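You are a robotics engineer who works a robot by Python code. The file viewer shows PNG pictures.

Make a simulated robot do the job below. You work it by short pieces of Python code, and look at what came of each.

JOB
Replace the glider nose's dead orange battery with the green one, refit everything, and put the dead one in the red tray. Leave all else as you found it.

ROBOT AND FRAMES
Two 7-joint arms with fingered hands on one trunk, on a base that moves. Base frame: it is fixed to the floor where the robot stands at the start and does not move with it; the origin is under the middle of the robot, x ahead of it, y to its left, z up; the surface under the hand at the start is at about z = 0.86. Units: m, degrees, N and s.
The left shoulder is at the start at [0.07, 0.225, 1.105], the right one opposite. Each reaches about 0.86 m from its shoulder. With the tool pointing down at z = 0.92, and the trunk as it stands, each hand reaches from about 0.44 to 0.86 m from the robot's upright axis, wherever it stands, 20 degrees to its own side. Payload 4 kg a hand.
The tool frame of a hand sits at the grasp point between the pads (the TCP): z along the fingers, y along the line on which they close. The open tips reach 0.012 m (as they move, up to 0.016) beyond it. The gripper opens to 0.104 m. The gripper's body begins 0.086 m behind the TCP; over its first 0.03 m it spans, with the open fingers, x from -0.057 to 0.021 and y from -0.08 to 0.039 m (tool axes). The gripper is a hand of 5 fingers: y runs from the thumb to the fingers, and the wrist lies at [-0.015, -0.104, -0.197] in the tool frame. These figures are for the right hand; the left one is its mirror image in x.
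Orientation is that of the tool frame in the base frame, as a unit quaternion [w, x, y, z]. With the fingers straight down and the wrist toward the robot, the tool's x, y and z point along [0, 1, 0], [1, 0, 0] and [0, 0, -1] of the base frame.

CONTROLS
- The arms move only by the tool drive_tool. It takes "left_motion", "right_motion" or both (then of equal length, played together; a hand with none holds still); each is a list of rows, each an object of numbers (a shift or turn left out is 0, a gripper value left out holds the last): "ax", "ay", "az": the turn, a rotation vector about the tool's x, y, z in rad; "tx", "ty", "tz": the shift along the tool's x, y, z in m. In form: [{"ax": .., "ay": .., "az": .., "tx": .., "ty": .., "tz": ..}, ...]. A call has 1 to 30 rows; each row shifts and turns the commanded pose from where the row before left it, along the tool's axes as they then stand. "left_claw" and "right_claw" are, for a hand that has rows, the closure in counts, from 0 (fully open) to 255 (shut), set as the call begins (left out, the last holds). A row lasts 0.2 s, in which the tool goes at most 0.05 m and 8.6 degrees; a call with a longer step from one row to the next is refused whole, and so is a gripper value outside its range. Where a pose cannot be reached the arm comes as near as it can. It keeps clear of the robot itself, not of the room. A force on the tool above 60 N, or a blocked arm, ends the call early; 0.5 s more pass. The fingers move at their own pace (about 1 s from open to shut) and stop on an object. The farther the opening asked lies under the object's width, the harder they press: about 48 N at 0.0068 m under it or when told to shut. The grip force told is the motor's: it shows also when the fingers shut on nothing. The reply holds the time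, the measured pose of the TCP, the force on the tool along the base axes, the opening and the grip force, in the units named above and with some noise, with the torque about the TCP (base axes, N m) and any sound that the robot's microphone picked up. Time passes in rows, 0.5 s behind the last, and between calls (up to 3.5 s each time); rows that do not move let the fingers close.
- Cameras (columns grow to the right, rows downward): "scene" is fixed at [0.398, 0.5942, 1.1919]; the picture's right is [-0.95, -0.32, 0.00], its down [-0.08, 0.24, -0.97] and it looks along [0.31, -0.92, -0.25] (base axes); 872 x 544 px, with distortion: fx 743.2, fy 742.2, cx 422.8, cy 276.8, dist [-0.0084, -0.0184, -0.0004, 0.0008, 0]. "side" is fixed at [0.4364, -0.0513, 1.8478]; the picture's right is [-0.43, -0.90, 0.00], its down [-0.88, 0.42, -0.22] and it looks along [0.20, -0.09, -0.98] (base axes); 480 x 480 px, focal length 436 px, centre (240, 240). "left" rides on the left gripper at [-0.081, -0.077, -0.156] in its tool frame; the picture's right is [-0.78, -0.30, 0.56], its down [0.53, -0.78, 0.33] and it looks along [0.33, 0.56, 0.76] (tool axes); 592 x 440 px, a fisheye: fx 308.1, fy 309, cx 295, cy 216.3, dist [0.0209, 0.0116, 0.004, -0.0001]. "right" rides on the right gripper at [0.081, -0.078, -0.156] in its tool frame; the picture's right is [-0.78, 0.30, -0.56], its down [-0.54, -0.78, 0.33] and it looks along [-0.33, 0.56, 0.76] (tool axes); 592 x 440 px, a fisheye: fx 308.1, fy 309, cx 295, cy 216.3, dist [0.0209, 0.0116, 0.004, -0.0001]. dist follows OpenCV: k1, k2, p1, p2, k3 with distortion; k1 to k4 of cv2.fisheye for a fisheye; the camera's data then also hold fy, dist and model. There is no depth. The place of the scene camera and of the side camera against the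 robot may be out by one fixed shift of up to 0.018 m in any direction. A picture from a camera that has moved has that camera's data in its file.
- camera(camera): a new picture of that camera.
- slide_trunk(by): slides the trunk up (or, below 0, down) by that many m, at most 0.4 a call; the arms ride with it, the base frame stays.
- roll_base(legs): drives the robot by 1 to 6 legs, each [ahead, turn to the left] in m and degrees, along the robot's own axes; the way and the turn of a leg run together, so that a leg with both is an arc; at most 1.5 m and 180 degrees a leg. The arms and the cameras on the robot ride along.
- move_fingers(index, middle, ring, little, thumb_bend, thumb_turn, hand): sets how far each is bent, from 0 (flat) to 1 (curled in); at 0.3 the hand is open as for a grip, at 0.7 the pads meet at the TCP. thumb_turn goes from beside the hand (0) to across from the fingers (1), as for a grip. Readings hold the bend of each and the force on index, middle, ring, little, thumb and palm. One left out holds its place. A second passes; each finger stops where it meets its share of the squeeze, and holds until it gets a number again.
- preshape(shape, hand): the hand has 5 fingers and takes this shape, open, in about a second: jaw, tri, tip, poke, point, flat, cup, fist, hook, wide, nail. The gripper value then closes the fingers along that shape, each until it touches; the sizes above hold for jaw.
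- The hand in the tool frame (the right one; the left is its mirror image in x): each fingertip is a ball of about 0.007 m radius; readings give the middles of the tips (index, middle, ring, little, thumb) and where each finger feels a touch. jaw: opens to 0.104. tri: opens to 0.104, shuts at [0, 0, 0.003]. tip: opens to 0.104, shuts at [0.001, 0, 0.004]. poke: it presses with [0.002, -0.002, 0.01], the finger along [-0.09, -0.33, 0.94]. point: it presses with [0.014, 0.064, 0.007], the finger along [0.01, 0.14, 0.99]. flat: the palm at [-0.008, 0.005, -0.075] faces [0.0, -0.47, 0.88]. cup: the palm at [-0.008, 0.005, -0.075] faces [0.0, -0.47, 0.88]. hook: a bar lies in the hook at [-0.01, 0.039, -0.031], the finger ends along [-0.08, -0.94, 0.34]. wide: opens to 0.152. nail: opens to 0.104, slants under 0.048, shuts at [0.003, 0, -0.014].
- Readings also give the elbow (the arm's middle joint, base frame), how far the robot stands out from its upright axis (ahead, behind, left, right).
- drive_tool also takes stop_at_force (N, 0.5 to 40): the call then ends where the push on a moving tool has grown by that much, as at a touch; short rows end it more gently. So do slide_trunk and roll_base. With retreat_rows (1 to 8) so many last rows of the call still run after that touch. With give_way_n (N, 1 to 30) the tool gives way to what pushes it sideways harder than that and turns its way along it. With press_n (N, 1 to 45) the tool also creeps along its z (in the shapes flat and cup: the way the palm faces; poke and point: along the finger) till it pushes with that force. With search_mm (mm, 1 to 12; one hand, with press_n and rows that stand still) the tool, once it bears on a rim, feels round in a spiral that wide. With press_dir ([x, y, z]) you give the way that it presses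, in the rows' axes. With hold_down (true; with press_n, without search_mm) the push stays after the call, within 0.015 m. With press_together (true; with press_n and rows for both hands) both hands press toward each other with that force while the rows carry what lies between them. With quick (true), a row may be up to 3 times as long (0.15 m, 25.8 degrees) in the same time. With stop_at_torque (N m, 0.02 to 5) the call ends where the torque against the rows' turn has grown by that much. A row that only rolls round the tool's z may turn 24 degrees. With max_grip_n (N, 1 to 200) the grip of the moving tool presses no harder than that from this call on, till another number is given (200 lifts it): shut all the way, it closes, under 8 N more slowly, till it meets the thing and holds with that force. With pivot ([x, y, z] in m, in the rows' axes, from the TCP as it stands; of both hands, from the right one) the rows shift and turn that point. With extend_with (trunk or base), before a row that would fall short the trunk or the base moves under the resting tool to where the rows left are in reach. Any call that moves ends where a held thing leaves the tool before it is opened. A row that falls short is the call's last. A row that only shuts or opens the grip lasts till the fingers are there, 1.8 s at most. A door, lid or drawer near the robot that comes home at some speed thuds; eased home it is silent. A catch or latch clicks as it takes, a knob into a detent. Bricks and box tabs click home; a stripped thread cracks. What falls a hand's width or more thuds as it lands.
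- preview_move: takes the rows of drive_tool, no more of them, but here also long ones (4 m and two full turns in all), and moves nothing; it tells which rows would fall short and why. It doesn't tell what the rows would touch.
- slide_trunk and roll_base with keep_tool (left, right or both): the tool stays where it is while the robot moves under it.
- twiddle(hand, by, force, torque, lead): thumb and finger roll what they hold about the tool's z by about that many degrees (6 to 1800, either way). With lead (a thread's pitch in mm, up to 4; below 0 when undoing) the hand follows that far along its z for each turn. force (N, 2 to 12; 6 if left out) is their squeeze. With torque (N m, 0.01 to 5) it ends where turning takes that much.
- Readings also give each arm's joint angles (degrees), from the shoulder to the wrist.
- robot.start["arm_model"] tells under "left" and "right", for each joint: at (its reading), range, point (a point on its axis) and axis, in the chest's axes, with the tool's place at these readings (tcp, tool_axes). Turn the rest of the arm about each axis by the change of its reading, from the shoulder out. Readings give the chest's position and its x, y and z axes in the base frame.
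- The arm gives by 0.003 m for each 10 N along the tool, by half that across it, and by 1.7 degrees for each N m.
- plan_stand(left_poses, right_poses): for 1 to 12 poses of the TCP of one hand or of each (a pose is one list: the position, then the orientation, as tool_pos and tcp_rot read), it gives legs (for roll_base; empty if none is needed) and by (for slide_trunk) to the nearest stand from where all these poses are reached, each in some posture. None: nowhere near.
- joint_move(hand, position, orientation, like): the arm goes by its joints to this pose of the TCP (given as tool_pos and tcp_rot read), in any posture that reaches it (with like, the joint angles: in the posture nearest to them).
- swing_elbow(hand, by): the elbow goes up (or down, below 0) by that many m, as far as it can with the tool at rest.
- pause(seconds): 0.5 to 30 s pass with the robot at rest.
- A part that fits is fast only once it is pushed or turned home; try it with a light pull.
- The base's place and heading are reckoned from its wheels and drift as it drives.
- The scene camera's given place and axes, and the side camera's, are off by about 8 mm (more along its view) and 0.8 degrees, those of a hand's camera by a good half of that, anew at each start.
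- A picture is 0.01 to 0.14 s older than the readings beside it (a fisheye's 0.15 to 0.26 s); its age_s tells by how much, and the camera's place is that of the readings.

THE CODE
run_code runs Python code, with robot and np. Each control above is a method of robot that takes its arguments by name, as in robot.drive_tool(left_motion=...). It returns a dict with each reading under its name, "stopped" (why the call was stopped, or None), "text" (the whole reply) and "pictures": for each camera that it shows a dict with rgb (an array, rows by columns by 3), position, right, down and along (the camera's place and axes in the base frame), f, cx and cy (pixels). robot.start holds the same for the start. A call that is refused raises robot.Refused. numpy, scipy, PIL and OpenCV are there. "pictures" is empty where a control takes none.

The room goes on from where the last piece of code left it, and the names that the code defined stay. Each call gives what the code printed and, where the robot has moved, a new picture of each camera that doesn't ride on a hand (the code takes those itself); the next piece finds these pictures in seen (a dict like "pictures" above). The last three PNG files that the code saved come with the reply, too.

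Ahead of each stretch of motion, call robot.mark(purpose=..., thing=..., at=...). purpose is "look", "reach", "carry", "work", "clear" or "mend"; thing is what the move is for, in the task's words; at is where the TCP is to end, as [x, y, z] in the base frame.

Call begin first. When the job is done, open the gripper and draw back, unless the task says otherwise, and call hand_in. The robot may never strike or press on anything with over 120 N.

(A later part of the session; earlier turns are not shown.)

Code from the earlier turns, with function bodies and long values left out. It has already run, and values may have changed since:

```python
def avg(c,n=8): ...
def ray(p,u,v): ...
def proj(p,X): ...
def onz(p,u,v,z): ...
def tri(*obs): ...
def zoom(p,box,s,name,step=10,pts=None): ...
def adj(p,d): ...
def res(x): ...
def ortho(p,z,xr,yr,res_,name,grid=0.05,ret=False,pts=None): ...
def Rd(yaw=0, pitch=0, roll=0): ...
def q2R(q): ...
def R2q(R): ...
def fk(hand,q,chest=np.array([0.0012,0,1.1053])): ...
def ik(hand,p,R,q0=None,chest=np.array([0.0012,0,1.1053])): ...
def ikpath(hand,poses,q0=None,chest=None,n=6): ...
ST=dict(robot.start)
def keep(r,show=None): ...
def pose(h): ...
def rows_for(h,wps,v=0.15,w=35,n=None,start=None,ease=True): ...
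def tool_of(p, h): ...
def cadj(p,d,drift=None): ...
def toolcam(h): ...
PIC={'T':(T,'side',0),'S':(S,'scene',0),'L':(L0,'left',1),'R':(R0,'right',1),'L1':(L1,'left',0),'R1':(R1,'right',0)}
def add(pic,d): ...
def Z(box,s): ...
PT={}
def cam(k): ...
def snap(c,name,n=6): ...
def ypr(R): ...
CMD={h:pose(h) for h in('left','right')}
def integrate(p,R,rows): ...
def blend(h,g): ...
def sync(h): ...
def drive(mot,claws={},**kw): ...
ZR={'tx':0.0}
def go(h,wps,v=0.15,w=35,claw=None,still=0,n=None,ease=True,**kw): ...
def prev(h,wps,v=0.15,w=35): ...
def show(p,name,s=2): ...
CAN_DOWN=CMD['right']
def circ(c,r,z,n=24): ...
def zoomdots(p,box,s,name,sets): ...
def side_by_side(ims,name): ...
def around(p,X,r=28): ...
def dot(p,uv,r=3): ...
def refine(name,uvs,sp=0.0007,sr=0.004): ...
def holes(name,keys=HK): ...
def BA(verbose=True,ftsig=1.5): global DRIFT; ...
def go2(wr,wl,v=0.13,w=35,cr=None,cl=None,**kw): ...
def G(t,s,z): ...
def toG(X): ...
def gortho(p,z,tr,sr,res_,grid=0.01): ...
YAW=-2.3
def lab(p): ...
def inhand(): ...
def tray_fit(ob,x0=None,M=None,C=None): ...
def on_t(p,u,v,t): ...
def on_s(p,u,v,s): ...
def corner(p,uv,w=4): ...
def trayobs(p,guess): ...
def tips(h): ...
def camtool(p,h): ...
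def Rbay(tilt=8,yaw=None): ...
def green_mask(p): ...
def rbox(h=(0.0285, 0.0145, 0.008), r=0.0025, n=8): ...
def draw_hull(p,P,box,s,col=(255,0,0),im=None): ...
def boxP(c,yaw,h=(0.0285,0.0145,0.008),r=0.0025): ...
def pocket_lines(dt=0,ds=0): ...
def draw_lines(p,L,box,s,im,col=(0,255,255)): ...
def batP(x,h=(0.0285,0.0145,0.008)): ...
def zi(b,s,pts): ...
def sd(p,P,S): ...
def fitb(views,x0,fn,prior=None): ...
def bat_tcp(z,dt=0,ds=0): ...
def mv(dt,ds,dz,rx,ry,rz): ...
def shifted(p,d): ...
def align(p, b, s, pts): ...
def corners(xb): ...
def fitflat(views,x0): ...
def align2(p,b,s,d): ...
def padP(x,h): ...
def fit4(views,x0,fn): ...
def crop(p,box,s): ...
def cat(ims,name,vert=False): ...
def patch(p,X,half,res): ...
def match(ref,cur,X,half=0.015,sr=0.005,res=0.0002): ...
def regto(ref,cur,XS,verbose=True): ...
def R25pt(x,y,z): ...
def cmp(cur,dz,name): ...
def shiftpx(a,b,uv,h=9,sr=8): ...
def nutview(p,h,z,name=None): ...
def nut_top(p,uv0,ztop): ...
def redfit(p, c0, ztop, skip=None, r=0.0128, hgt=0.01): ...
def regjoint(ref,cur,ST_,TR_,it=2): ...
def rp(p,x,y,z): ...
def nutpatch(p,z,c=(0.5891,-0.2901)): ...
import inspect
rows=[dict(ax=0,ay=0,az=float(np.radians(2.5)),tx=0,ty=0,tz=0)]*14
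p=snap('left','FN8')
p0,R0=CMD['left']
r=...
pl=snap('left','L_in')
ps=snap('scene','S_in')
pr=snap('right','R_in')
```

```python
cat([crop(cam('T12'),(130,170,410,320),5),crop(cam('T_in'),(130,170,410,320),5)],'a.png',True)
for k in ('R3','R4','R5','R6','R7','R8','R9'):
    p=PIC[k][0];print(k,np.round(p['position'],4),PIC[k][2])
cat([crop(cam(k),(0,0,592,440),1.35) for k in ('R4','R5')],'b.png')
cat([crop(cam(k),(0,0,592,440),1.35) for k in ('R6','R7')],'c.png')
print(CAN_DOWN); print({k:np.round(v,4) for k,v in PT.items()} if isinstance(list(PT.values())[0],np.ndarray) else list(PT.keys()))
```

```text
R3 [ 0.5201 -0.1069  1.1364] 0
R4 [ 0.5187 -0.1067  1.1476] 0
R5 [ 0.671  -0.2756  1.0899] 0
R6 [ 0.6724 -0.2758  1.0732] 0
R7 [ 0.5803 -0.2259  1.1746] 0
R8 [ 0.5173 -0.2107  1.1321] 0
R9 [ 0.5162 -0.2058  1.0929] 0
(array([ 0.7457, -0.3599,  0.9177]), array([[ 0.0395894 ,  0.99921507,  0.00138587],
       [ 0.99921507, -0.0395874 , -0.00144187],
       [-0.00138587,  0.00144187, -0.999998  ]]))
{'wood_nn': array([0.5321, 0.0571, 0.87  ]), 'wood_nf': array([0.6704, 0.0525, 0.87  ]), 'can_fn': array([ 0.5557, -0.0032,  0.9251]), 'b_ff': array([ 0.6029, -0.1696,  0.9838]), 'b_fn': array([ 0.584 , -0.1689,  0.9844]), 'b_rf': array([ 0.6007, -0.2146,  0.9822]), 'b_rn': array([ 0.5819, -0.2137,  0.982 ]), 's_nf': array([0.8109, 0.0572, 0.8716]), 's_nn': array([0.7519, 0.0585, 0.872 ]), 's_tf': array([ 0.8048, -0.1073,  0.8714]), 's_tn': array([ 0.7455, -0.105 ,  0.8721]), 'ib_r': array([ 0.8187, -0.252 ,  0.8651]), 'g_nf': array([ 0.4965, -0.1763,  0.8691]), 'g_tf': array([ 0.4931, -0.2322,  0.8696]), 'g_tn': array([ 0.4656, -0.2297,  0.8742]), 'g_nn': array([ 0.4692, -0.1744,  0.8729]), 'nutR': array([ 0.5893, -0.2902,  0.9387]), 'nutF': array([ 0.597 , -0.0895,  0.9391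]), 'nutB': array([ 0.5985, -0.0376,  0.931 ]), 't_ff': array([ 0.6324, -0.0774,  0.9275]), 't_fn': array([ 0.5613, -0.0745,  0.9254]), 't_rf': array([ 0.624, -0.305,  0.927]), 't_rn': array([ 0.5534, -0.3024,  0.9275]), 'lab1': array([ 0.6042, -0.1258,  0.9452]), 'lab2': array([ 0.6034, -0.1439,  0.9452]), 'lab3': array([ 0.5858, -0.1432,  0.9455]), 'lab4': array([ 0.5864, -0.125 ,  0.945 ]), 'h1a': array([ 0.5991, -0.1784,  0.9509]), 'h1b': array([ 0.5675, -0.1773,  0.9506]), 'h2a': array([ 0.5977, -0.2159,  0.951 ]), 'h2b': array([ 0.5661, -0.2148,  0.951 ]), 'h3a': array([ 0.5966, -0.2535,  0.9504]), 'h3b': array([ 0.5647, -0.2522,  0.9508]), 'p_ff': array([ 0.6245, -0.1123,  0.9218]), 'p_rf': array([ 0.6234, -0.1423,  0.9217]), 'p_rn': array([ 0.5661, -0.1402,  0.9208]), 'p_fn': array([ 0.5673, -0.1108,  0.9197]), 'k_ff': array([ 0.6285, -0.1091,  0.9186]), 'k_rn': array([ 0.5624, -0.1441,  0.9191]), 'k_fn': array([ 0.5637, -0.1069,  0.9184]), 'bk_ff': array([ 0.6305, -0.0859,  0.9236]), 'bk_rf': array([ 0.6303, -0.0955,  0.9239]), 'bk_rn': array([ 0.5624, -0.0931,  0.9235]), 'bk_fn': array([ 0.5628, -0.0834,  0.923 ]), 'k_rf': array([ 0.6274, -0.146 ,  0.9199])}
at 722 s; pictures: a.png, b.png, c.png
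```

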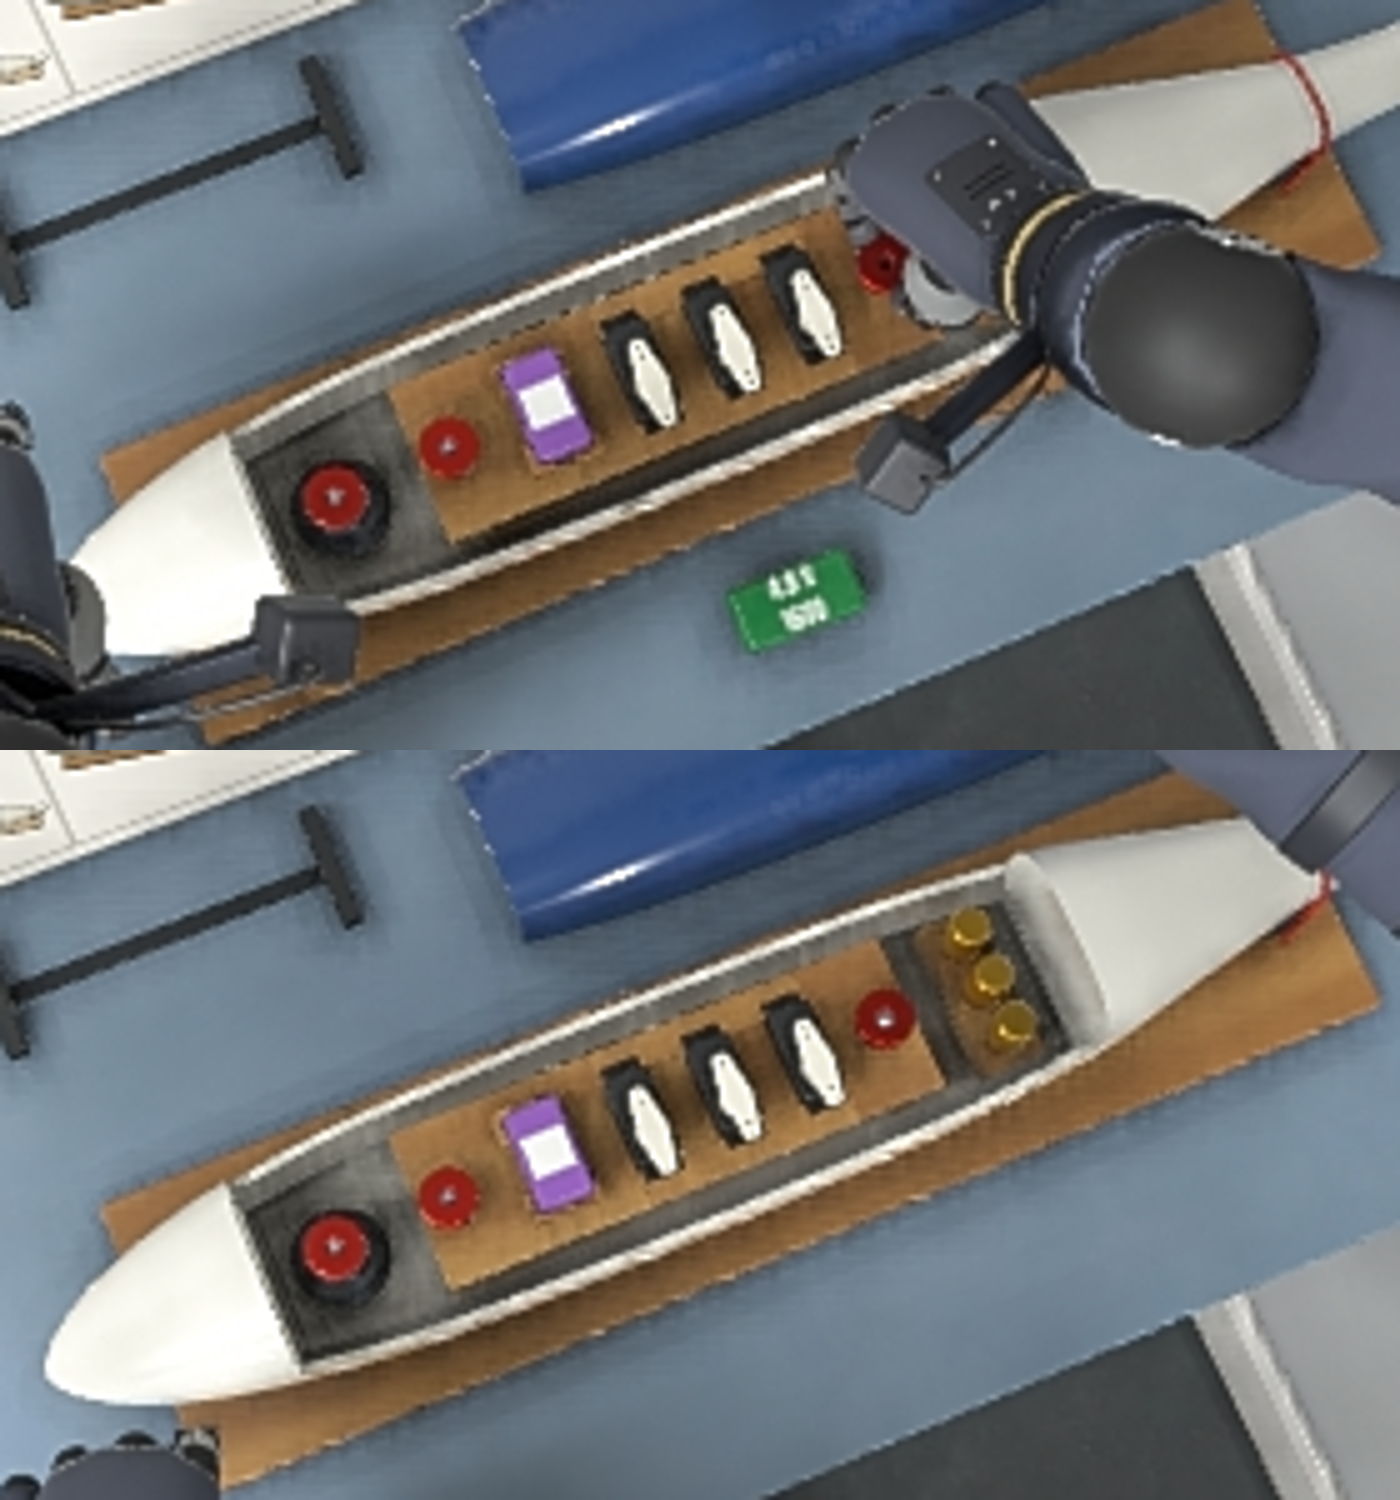

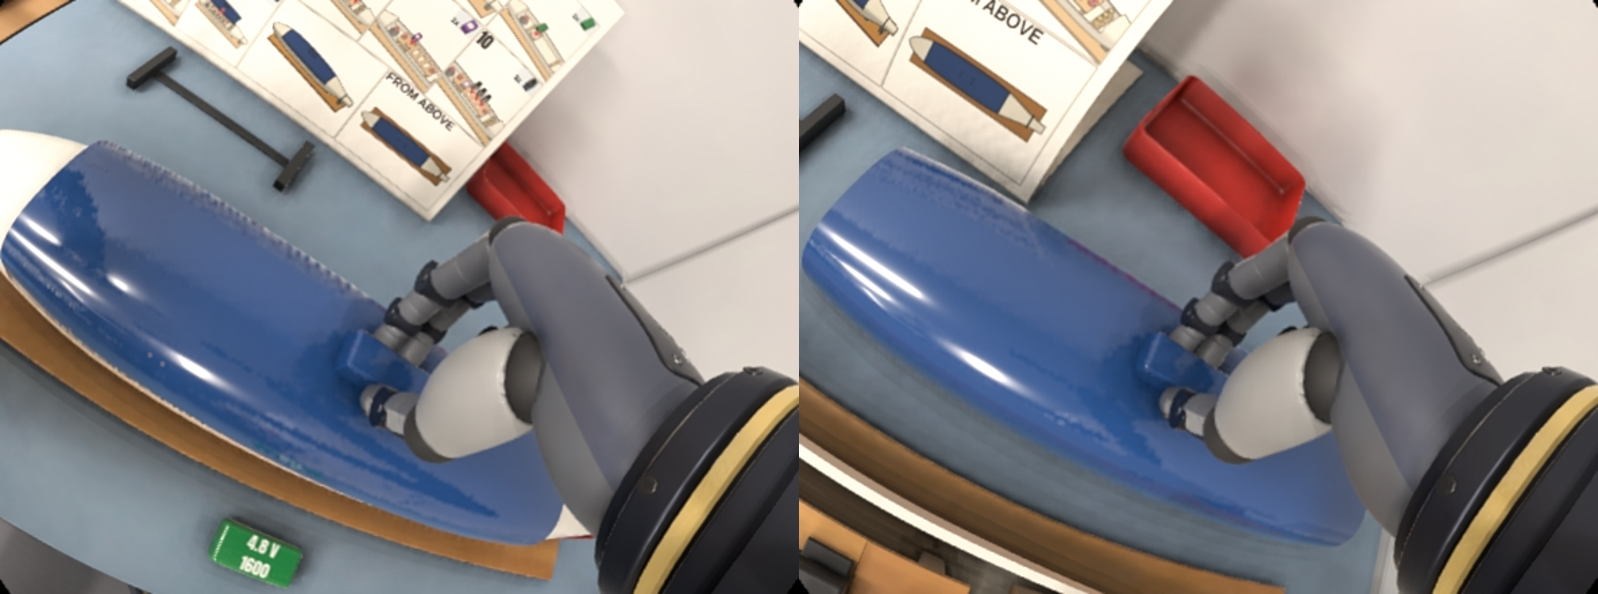

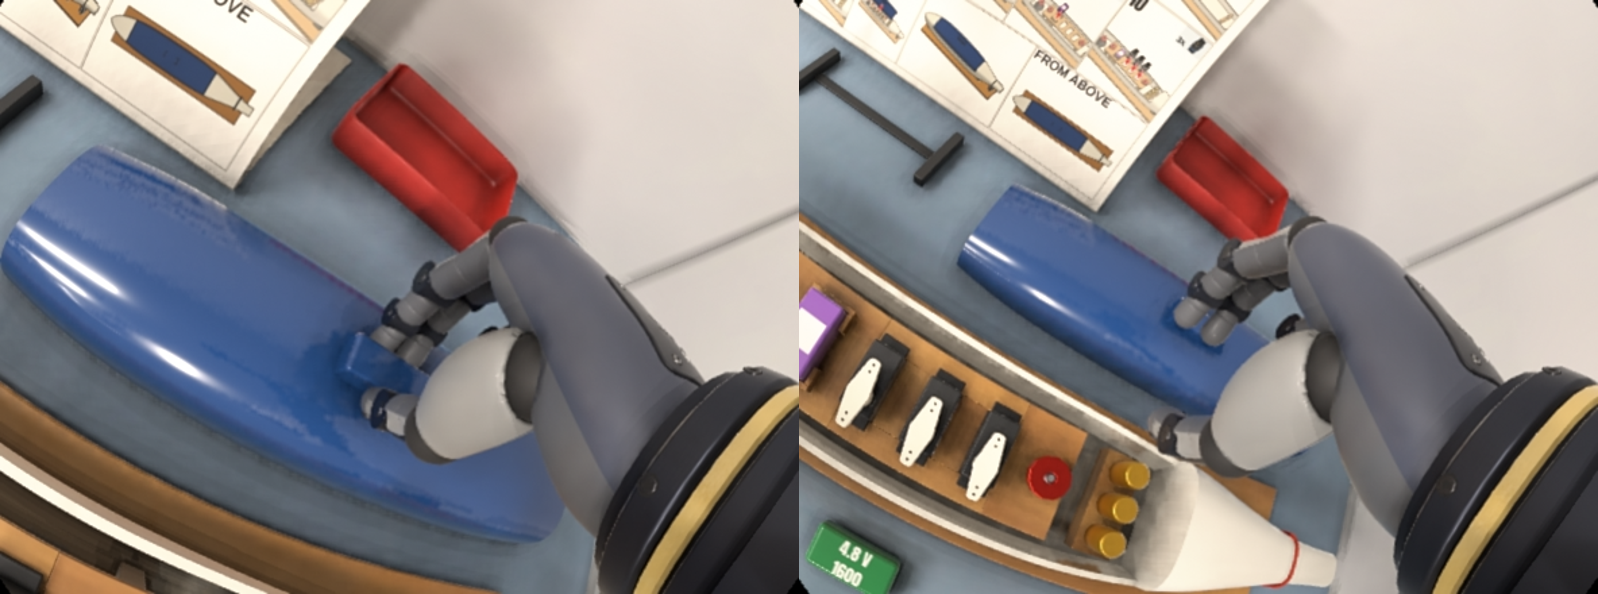

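```python
robot.mark(purpose='reach',thing='canopy',at=[0.7457,-0.3599,0.9177])
r=robot.preshape(shape='tri',hand='right');keep(r,'right');sync('right')
r=go('right',[(np.array([0.7457,-0.3599,0.9400]),Rd(YAW))],v=0.06,claw=155)
r=go('right',[(np.array([0.7457,-0.3599,0.9180]),Rd(YAW))],v=0.025,stop_at_force=4)
pr=snap('right','C1')
cat([crop(cam('R6'),(200,180,400,360),4),crop(pr,(200,180,400,360),4)],'a.png')
print(PIC['R6'][0]['position'],PIC['C1'][0]['position'])
cat([crop(cam('R6'),(0,0,592,440),1.35),crop(pr,(0,0,592,440),1.35)],'b.png')
```

```text
t=722.8 right pos [0.7467, -0.3599, 0.9751] ypr [-2.3, 0.1, 0.1] F [0.0, -0.2, -0.6] Tq [-0.01, 0.01, -0.02] w 0.0954 g 0.0 ff [0.0, 0.1, 0.0, 0.0, 0.1, 0.0]
t=724.1 right pos [0.7445, -0.3589, 0.9392] ypr [-2.3, 0.1, 0.1] F [-0.7, 0.2, -0.4] Tq [-0.01, -0.02, -0.04] w 0.0431 g 3.5 ff [0.0, 0.0, 0.1, 0.1, 0.1, 0.0]
   > right joints allow a turn about the tool's z of: [120.0, -10.0]
t=725.7 right pos [0.7462, -0.3594, 0.9176] ypr [-2.3, 0.1, 0.1] F [0.8, -0.2, -0.2] Tq [0.01, 0.01, -0.01] w 0.0413 g 0.1 ff [0.0, 0.0, 0.1, 0.0, 0.0, 0.1]
   > right joints allow a turn about the tool's z of: [120.0, -10.0]
[ 0.6724 -0.2758  1.0732] [ 0.6718 -0.2763  1.072 ]
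at 726 s; pictures: scene, side, a.png, b.png
```

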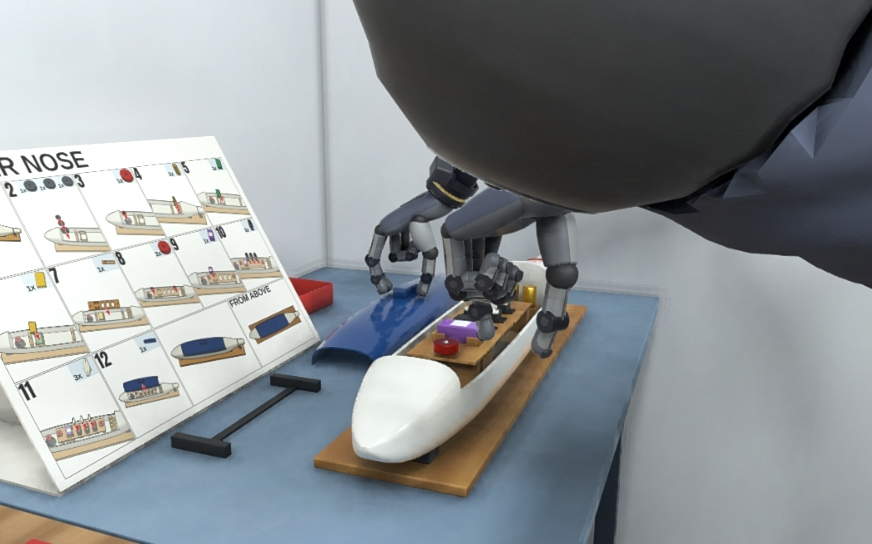

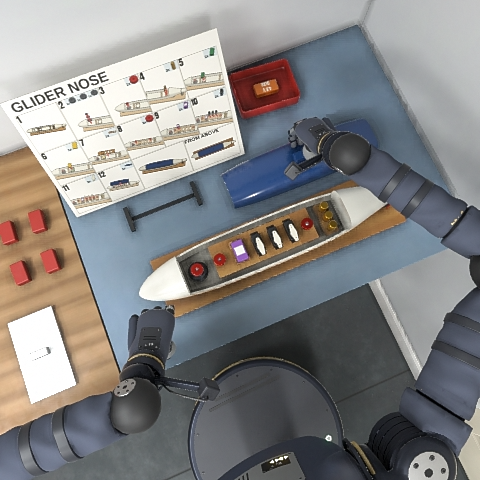

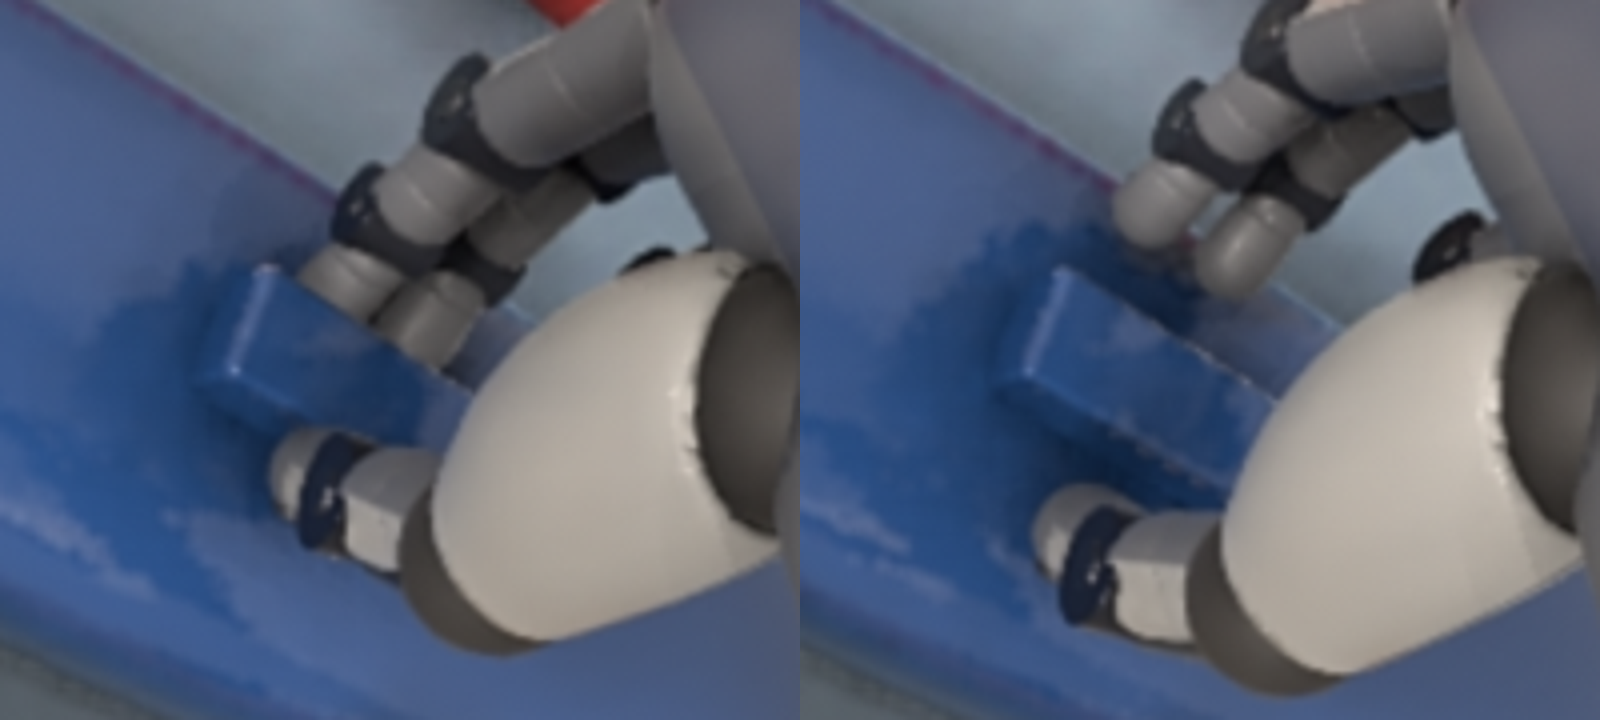

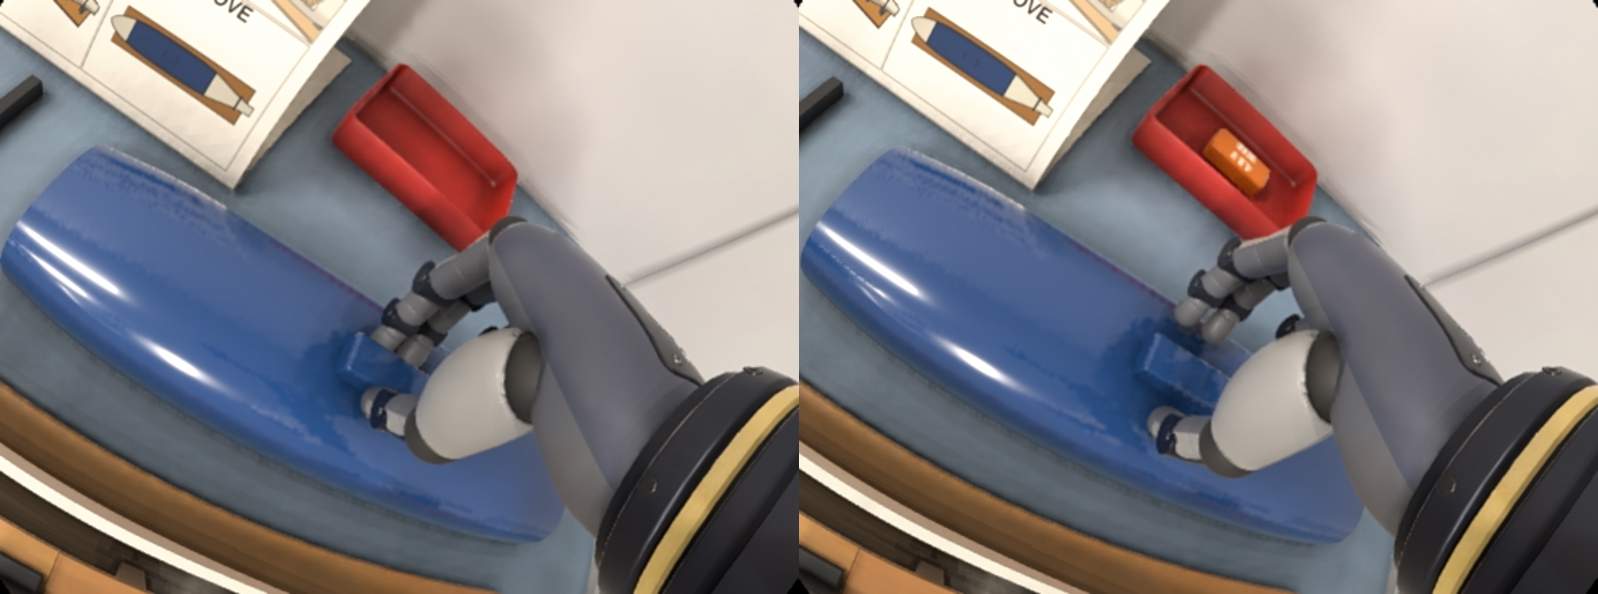

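```python
r=drive({'right':[ZR]*2},{'right':255},max_grip_n=25)
robot.mark(purpose='carry',thing='canopy onto the glider nose',at=[0.5942,-0.1919,1.005])
r=go('right',[(np.array([0.7450,-0.3595,0.945]),Rd(YAW))],v=0.05)
pr=snap('right','C2')
cat([crop(cam('R5'),(0,0,592,440),1.35),crop(pr,(0,0,592,440),1.35)],'b.png')
```

```text
t=727.4 right pos [0.746, -0.3594, 0.9179] ypr [-2.3, 0.1, 0.1] F [-0.8, -0.1, 0.3] Tq [-0.01, -0.01, 0.02] w 0.0151 g 25.2 ff [12.0, 11.0, 0.0, 0.0, 22.9, 0.0]
   > right joints allow a turn about the tool's z of: [120.0, -10.0]
t=728.7 right pos [0.7439, -0.3604, 0.9448] ypr [-2.3, 0.1, 0.1] F [-0.3, -0.5, -0.1] Tq [-0.01, 0.01, 0.0] w 0.0138 g 25.8 ff [12.2, 10.8, 0.1, 0.0, 23.6, 0.0]
   > right joints allow a turn about the tool's z of: [120.0, -10.0]
at 729 s; pictures: scene, side, b.png
```

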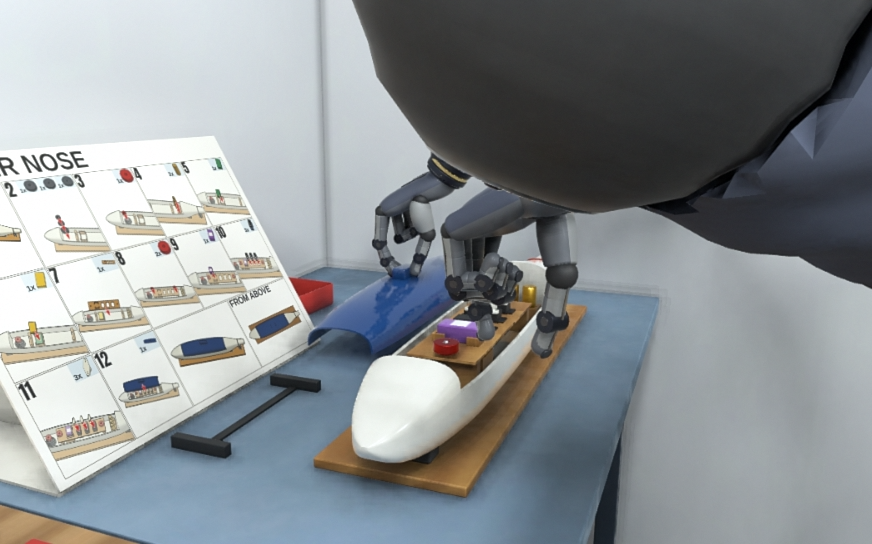

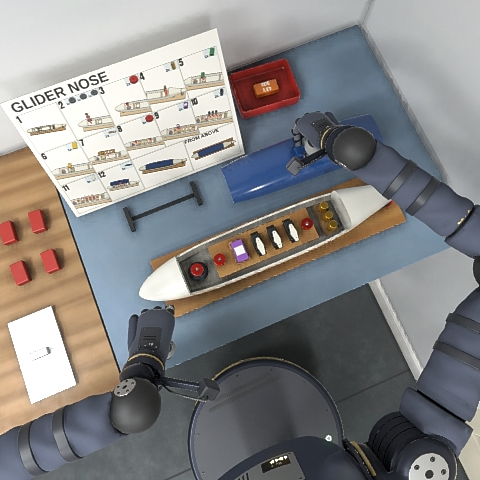

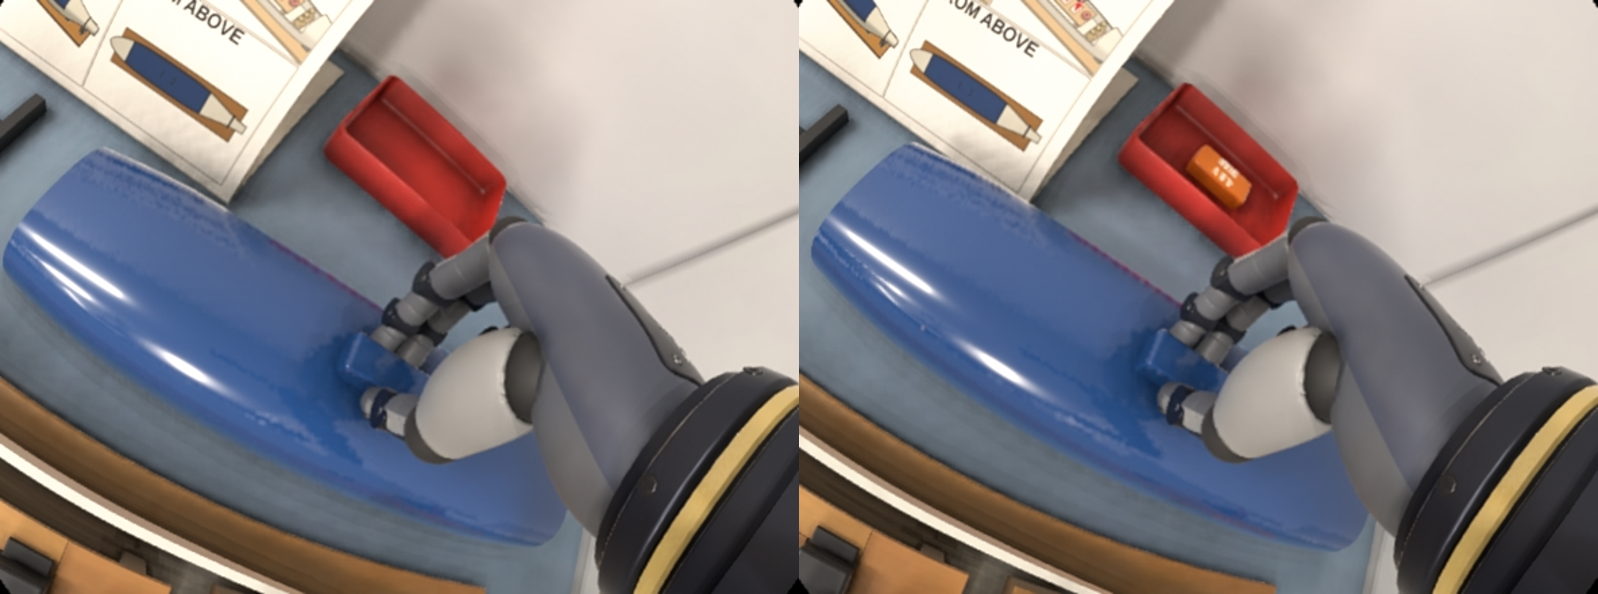

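```python
wps=[(np.array([0.738,-0.352,1.02]),Rd(YAW)),(np.array([0.71,-0.31,1.05]),Rd(YAW)),(np.array([0.625,-0.215,1.052]),Rd(YAW)),(np.array([0.5942,-0.1919,1.045]),Rd(YAW)),(np.array([0.5942,-0.1919,1.028]),Rd(YAW))]
r=go('right',wps,v=0.11,still=1)
pr=snap('right','C3');pl=snap('left','C3l');ps=snap('scene','C3s');pt_=snap('side','C3t')
cat([crop(cam('R4'),(0,0,592,440),1.35),crop(pr,(0,0,592,440),1.35)],'b.png')
show(pl,'a.png',1.8)
cat([crop(cam('T'),(130,170,410,320),5),crop(pt_,(130,170,410,320),5)],'c.png',True)
```

```text
t=732.3 right pos [0.5937, -0.1924, 1.0275] ypr [-2.3, -0.3, -0.0] F [0.1, 1.1, -0.1] Tq [0.0, -0.03, 0.0] w 0.0137 g 24.7 ff [11.9, 11.7, 0.0, 0.1, 23.9, 0.1]
   > right joints allow a turn about the tool's z of: [310.0, -40.0]
at 732 s; pictures: scene, side, b.png, a.png, c.png
```

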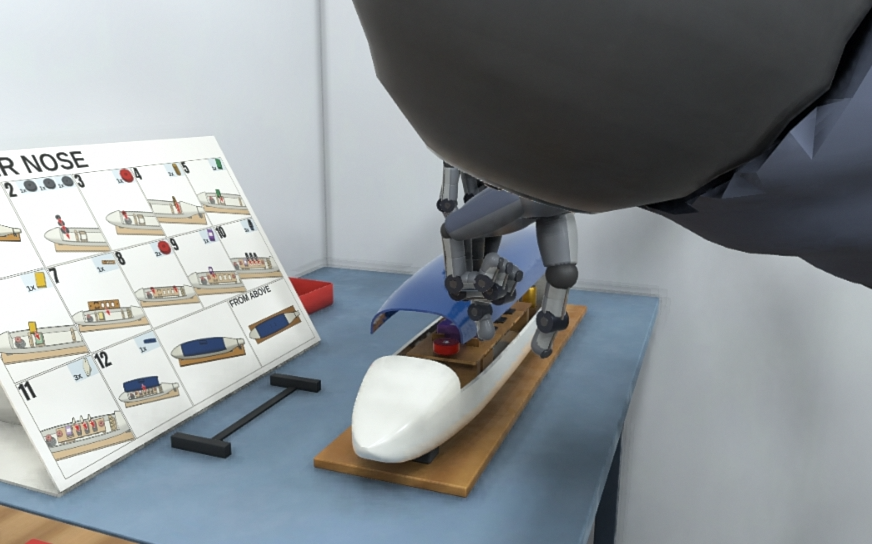

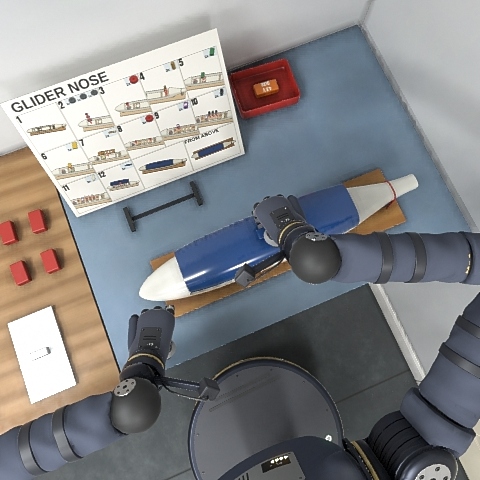

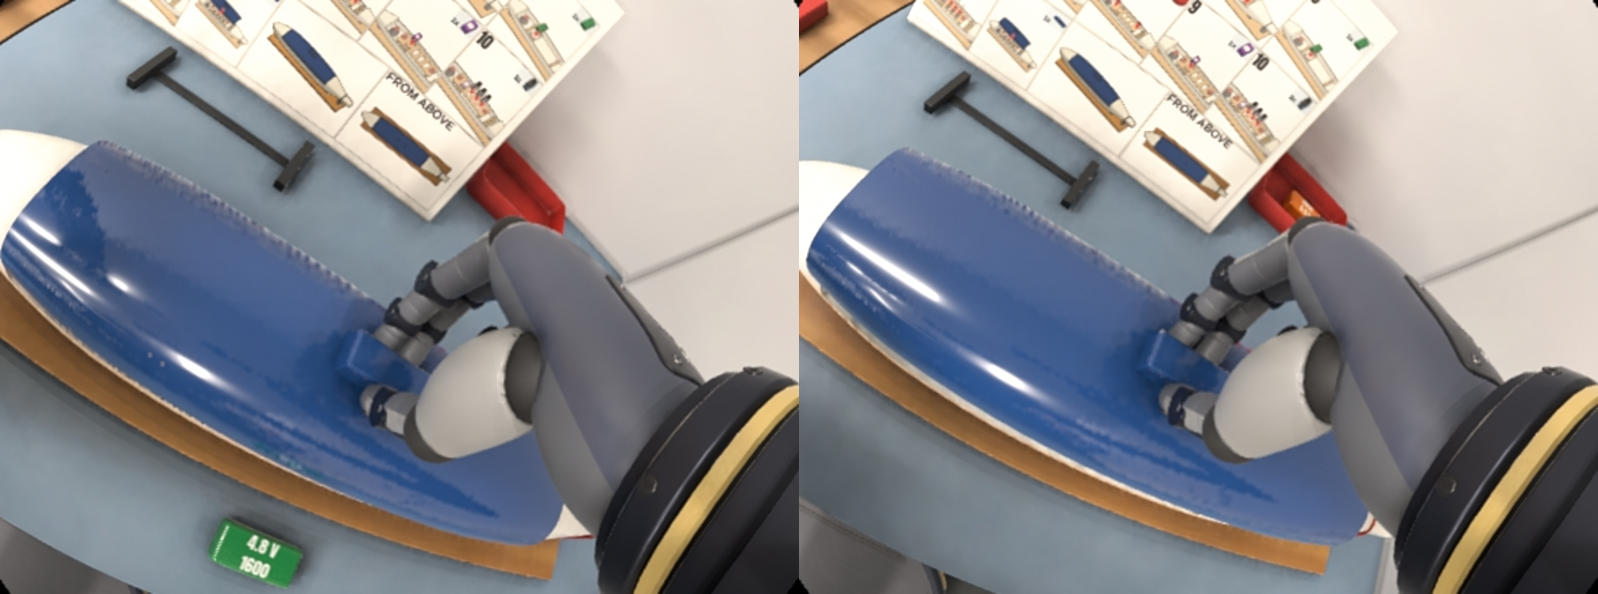

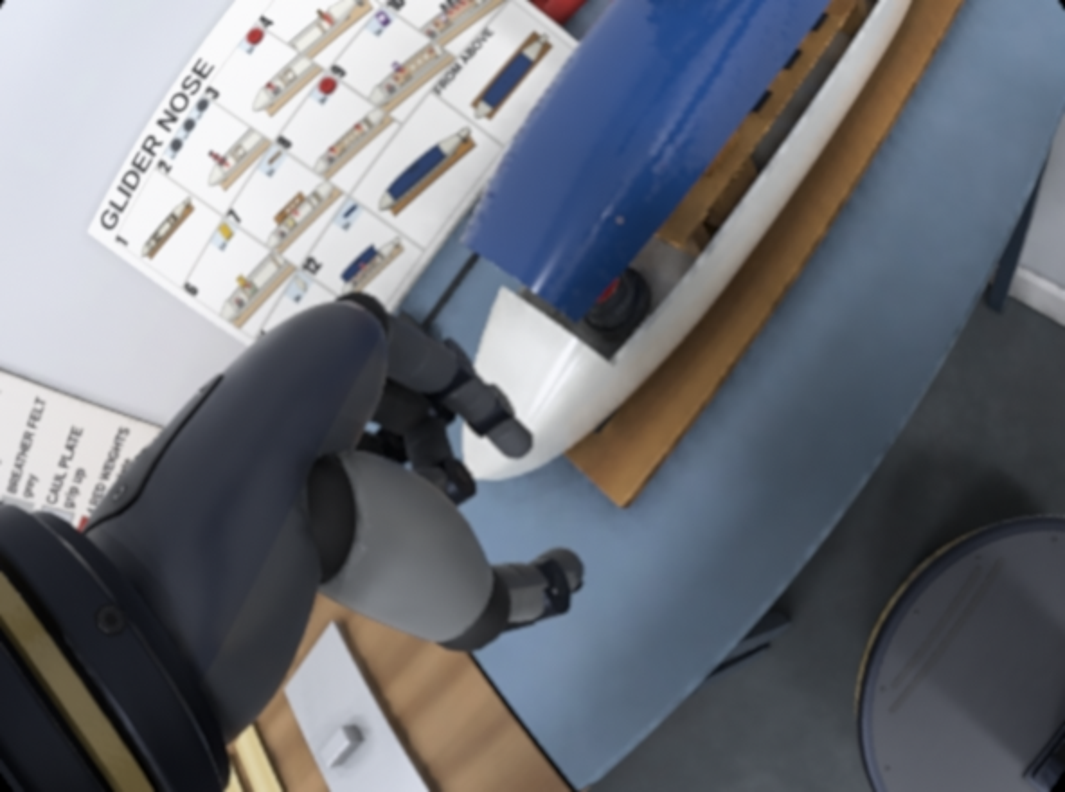

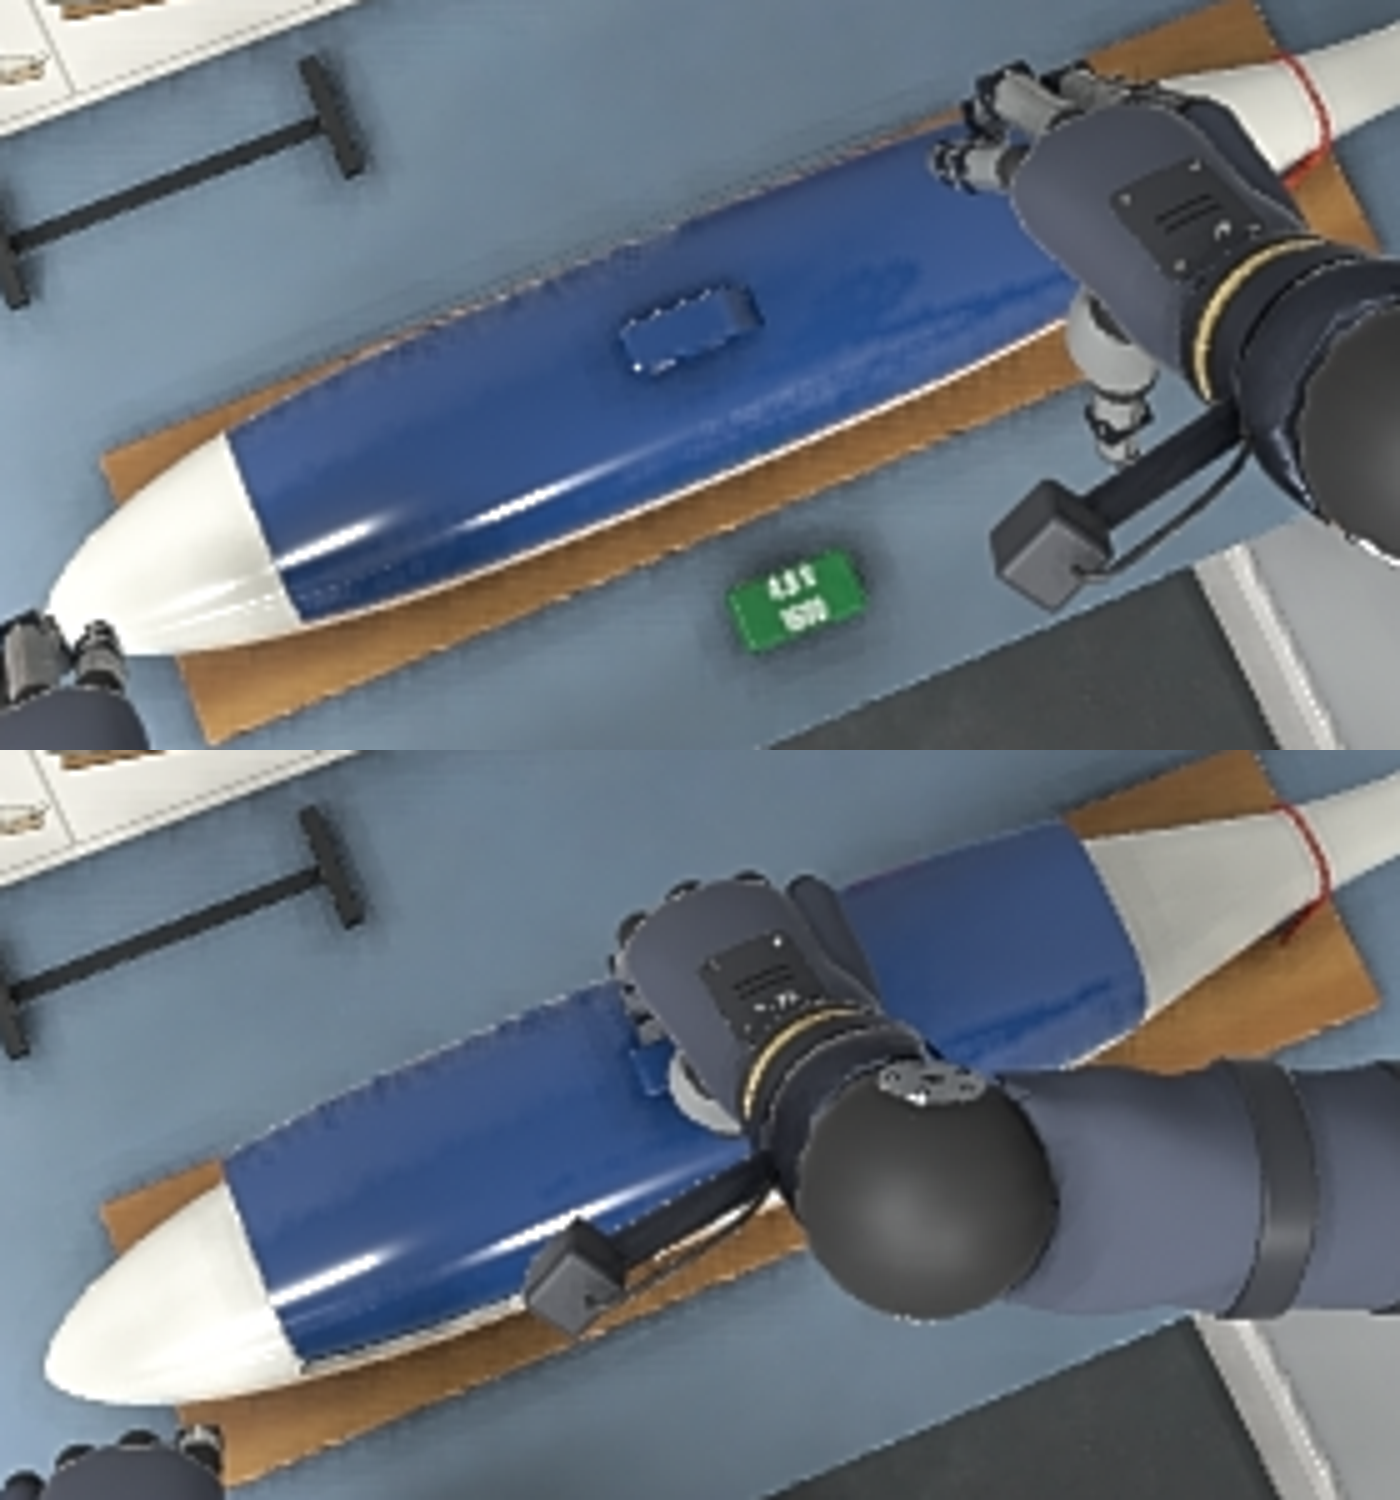

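```python
b1=(0,80,130,240);b2=(350,340,460,420);b3=(235,230,315,310)
cat([crop(cam(k),b1,4) for k in ('R3','R4','C3')],'a.png')
cat([crop(cam(k),b2,4.7) for k in ('R3','R4','C3')],'b.png')
cat([crop(cam(k),b3,6.5) for k in ('R3','R4','C3')],'c.png')
for k in ('R3','R4','C3'):
    p=PIC[k][0];print(k,np.round(p['position'],4),np.round(p['right'],4),np.round(p['along'],4))
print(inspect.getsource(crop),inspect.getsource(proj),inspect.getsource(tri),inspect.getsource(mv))
```

```text
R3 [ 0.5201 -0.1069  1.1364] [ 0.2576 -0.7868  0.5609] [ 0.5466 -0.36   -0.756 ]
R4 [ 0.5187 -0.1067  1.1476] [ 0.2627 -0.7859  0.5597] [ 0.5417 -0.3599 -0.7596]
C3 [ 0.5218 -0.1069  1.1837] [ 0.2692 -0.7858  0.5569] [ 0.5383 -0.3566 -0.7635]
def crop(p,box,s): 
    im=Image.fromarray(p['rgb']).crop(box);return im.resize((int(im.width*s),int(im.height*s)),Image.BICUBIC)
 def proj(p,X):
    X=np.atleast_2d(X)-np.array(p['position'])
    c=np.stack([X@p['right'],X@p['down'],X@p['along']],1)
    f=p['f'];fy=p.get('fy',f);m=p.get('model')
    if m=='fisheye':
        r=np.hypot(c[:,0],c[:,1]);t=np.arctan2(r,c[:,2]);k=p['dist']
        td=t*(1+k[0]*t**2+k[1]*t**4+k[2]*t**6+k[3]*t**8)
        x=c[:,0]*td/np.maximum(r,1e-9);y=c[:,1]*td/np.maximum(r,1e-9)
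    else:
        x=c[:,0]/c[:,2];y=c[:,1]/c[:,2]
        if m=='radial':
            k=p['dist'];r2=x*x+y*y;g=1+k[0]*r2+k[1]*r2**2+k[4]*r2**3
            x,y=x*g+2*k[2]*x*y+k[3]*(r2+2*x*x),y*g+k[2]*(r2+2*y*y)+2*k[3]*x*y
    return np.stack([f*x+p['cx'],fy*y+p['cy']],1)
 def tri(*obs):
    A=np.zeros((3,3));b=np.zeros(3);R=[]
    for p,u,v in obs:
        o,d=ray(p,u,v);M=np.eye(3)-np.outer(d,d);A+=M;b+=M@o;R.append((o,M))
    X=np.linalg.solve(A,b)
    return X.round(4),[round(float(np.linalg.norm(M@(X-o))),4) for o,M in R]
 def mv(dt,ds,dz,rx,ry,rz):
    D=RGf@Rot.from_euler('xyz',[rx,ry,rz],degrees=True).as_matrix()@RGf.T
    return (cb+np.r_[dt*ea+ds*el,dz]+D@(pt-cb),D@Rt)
at 732 s; pictures: a.png, b.png, c.png
```

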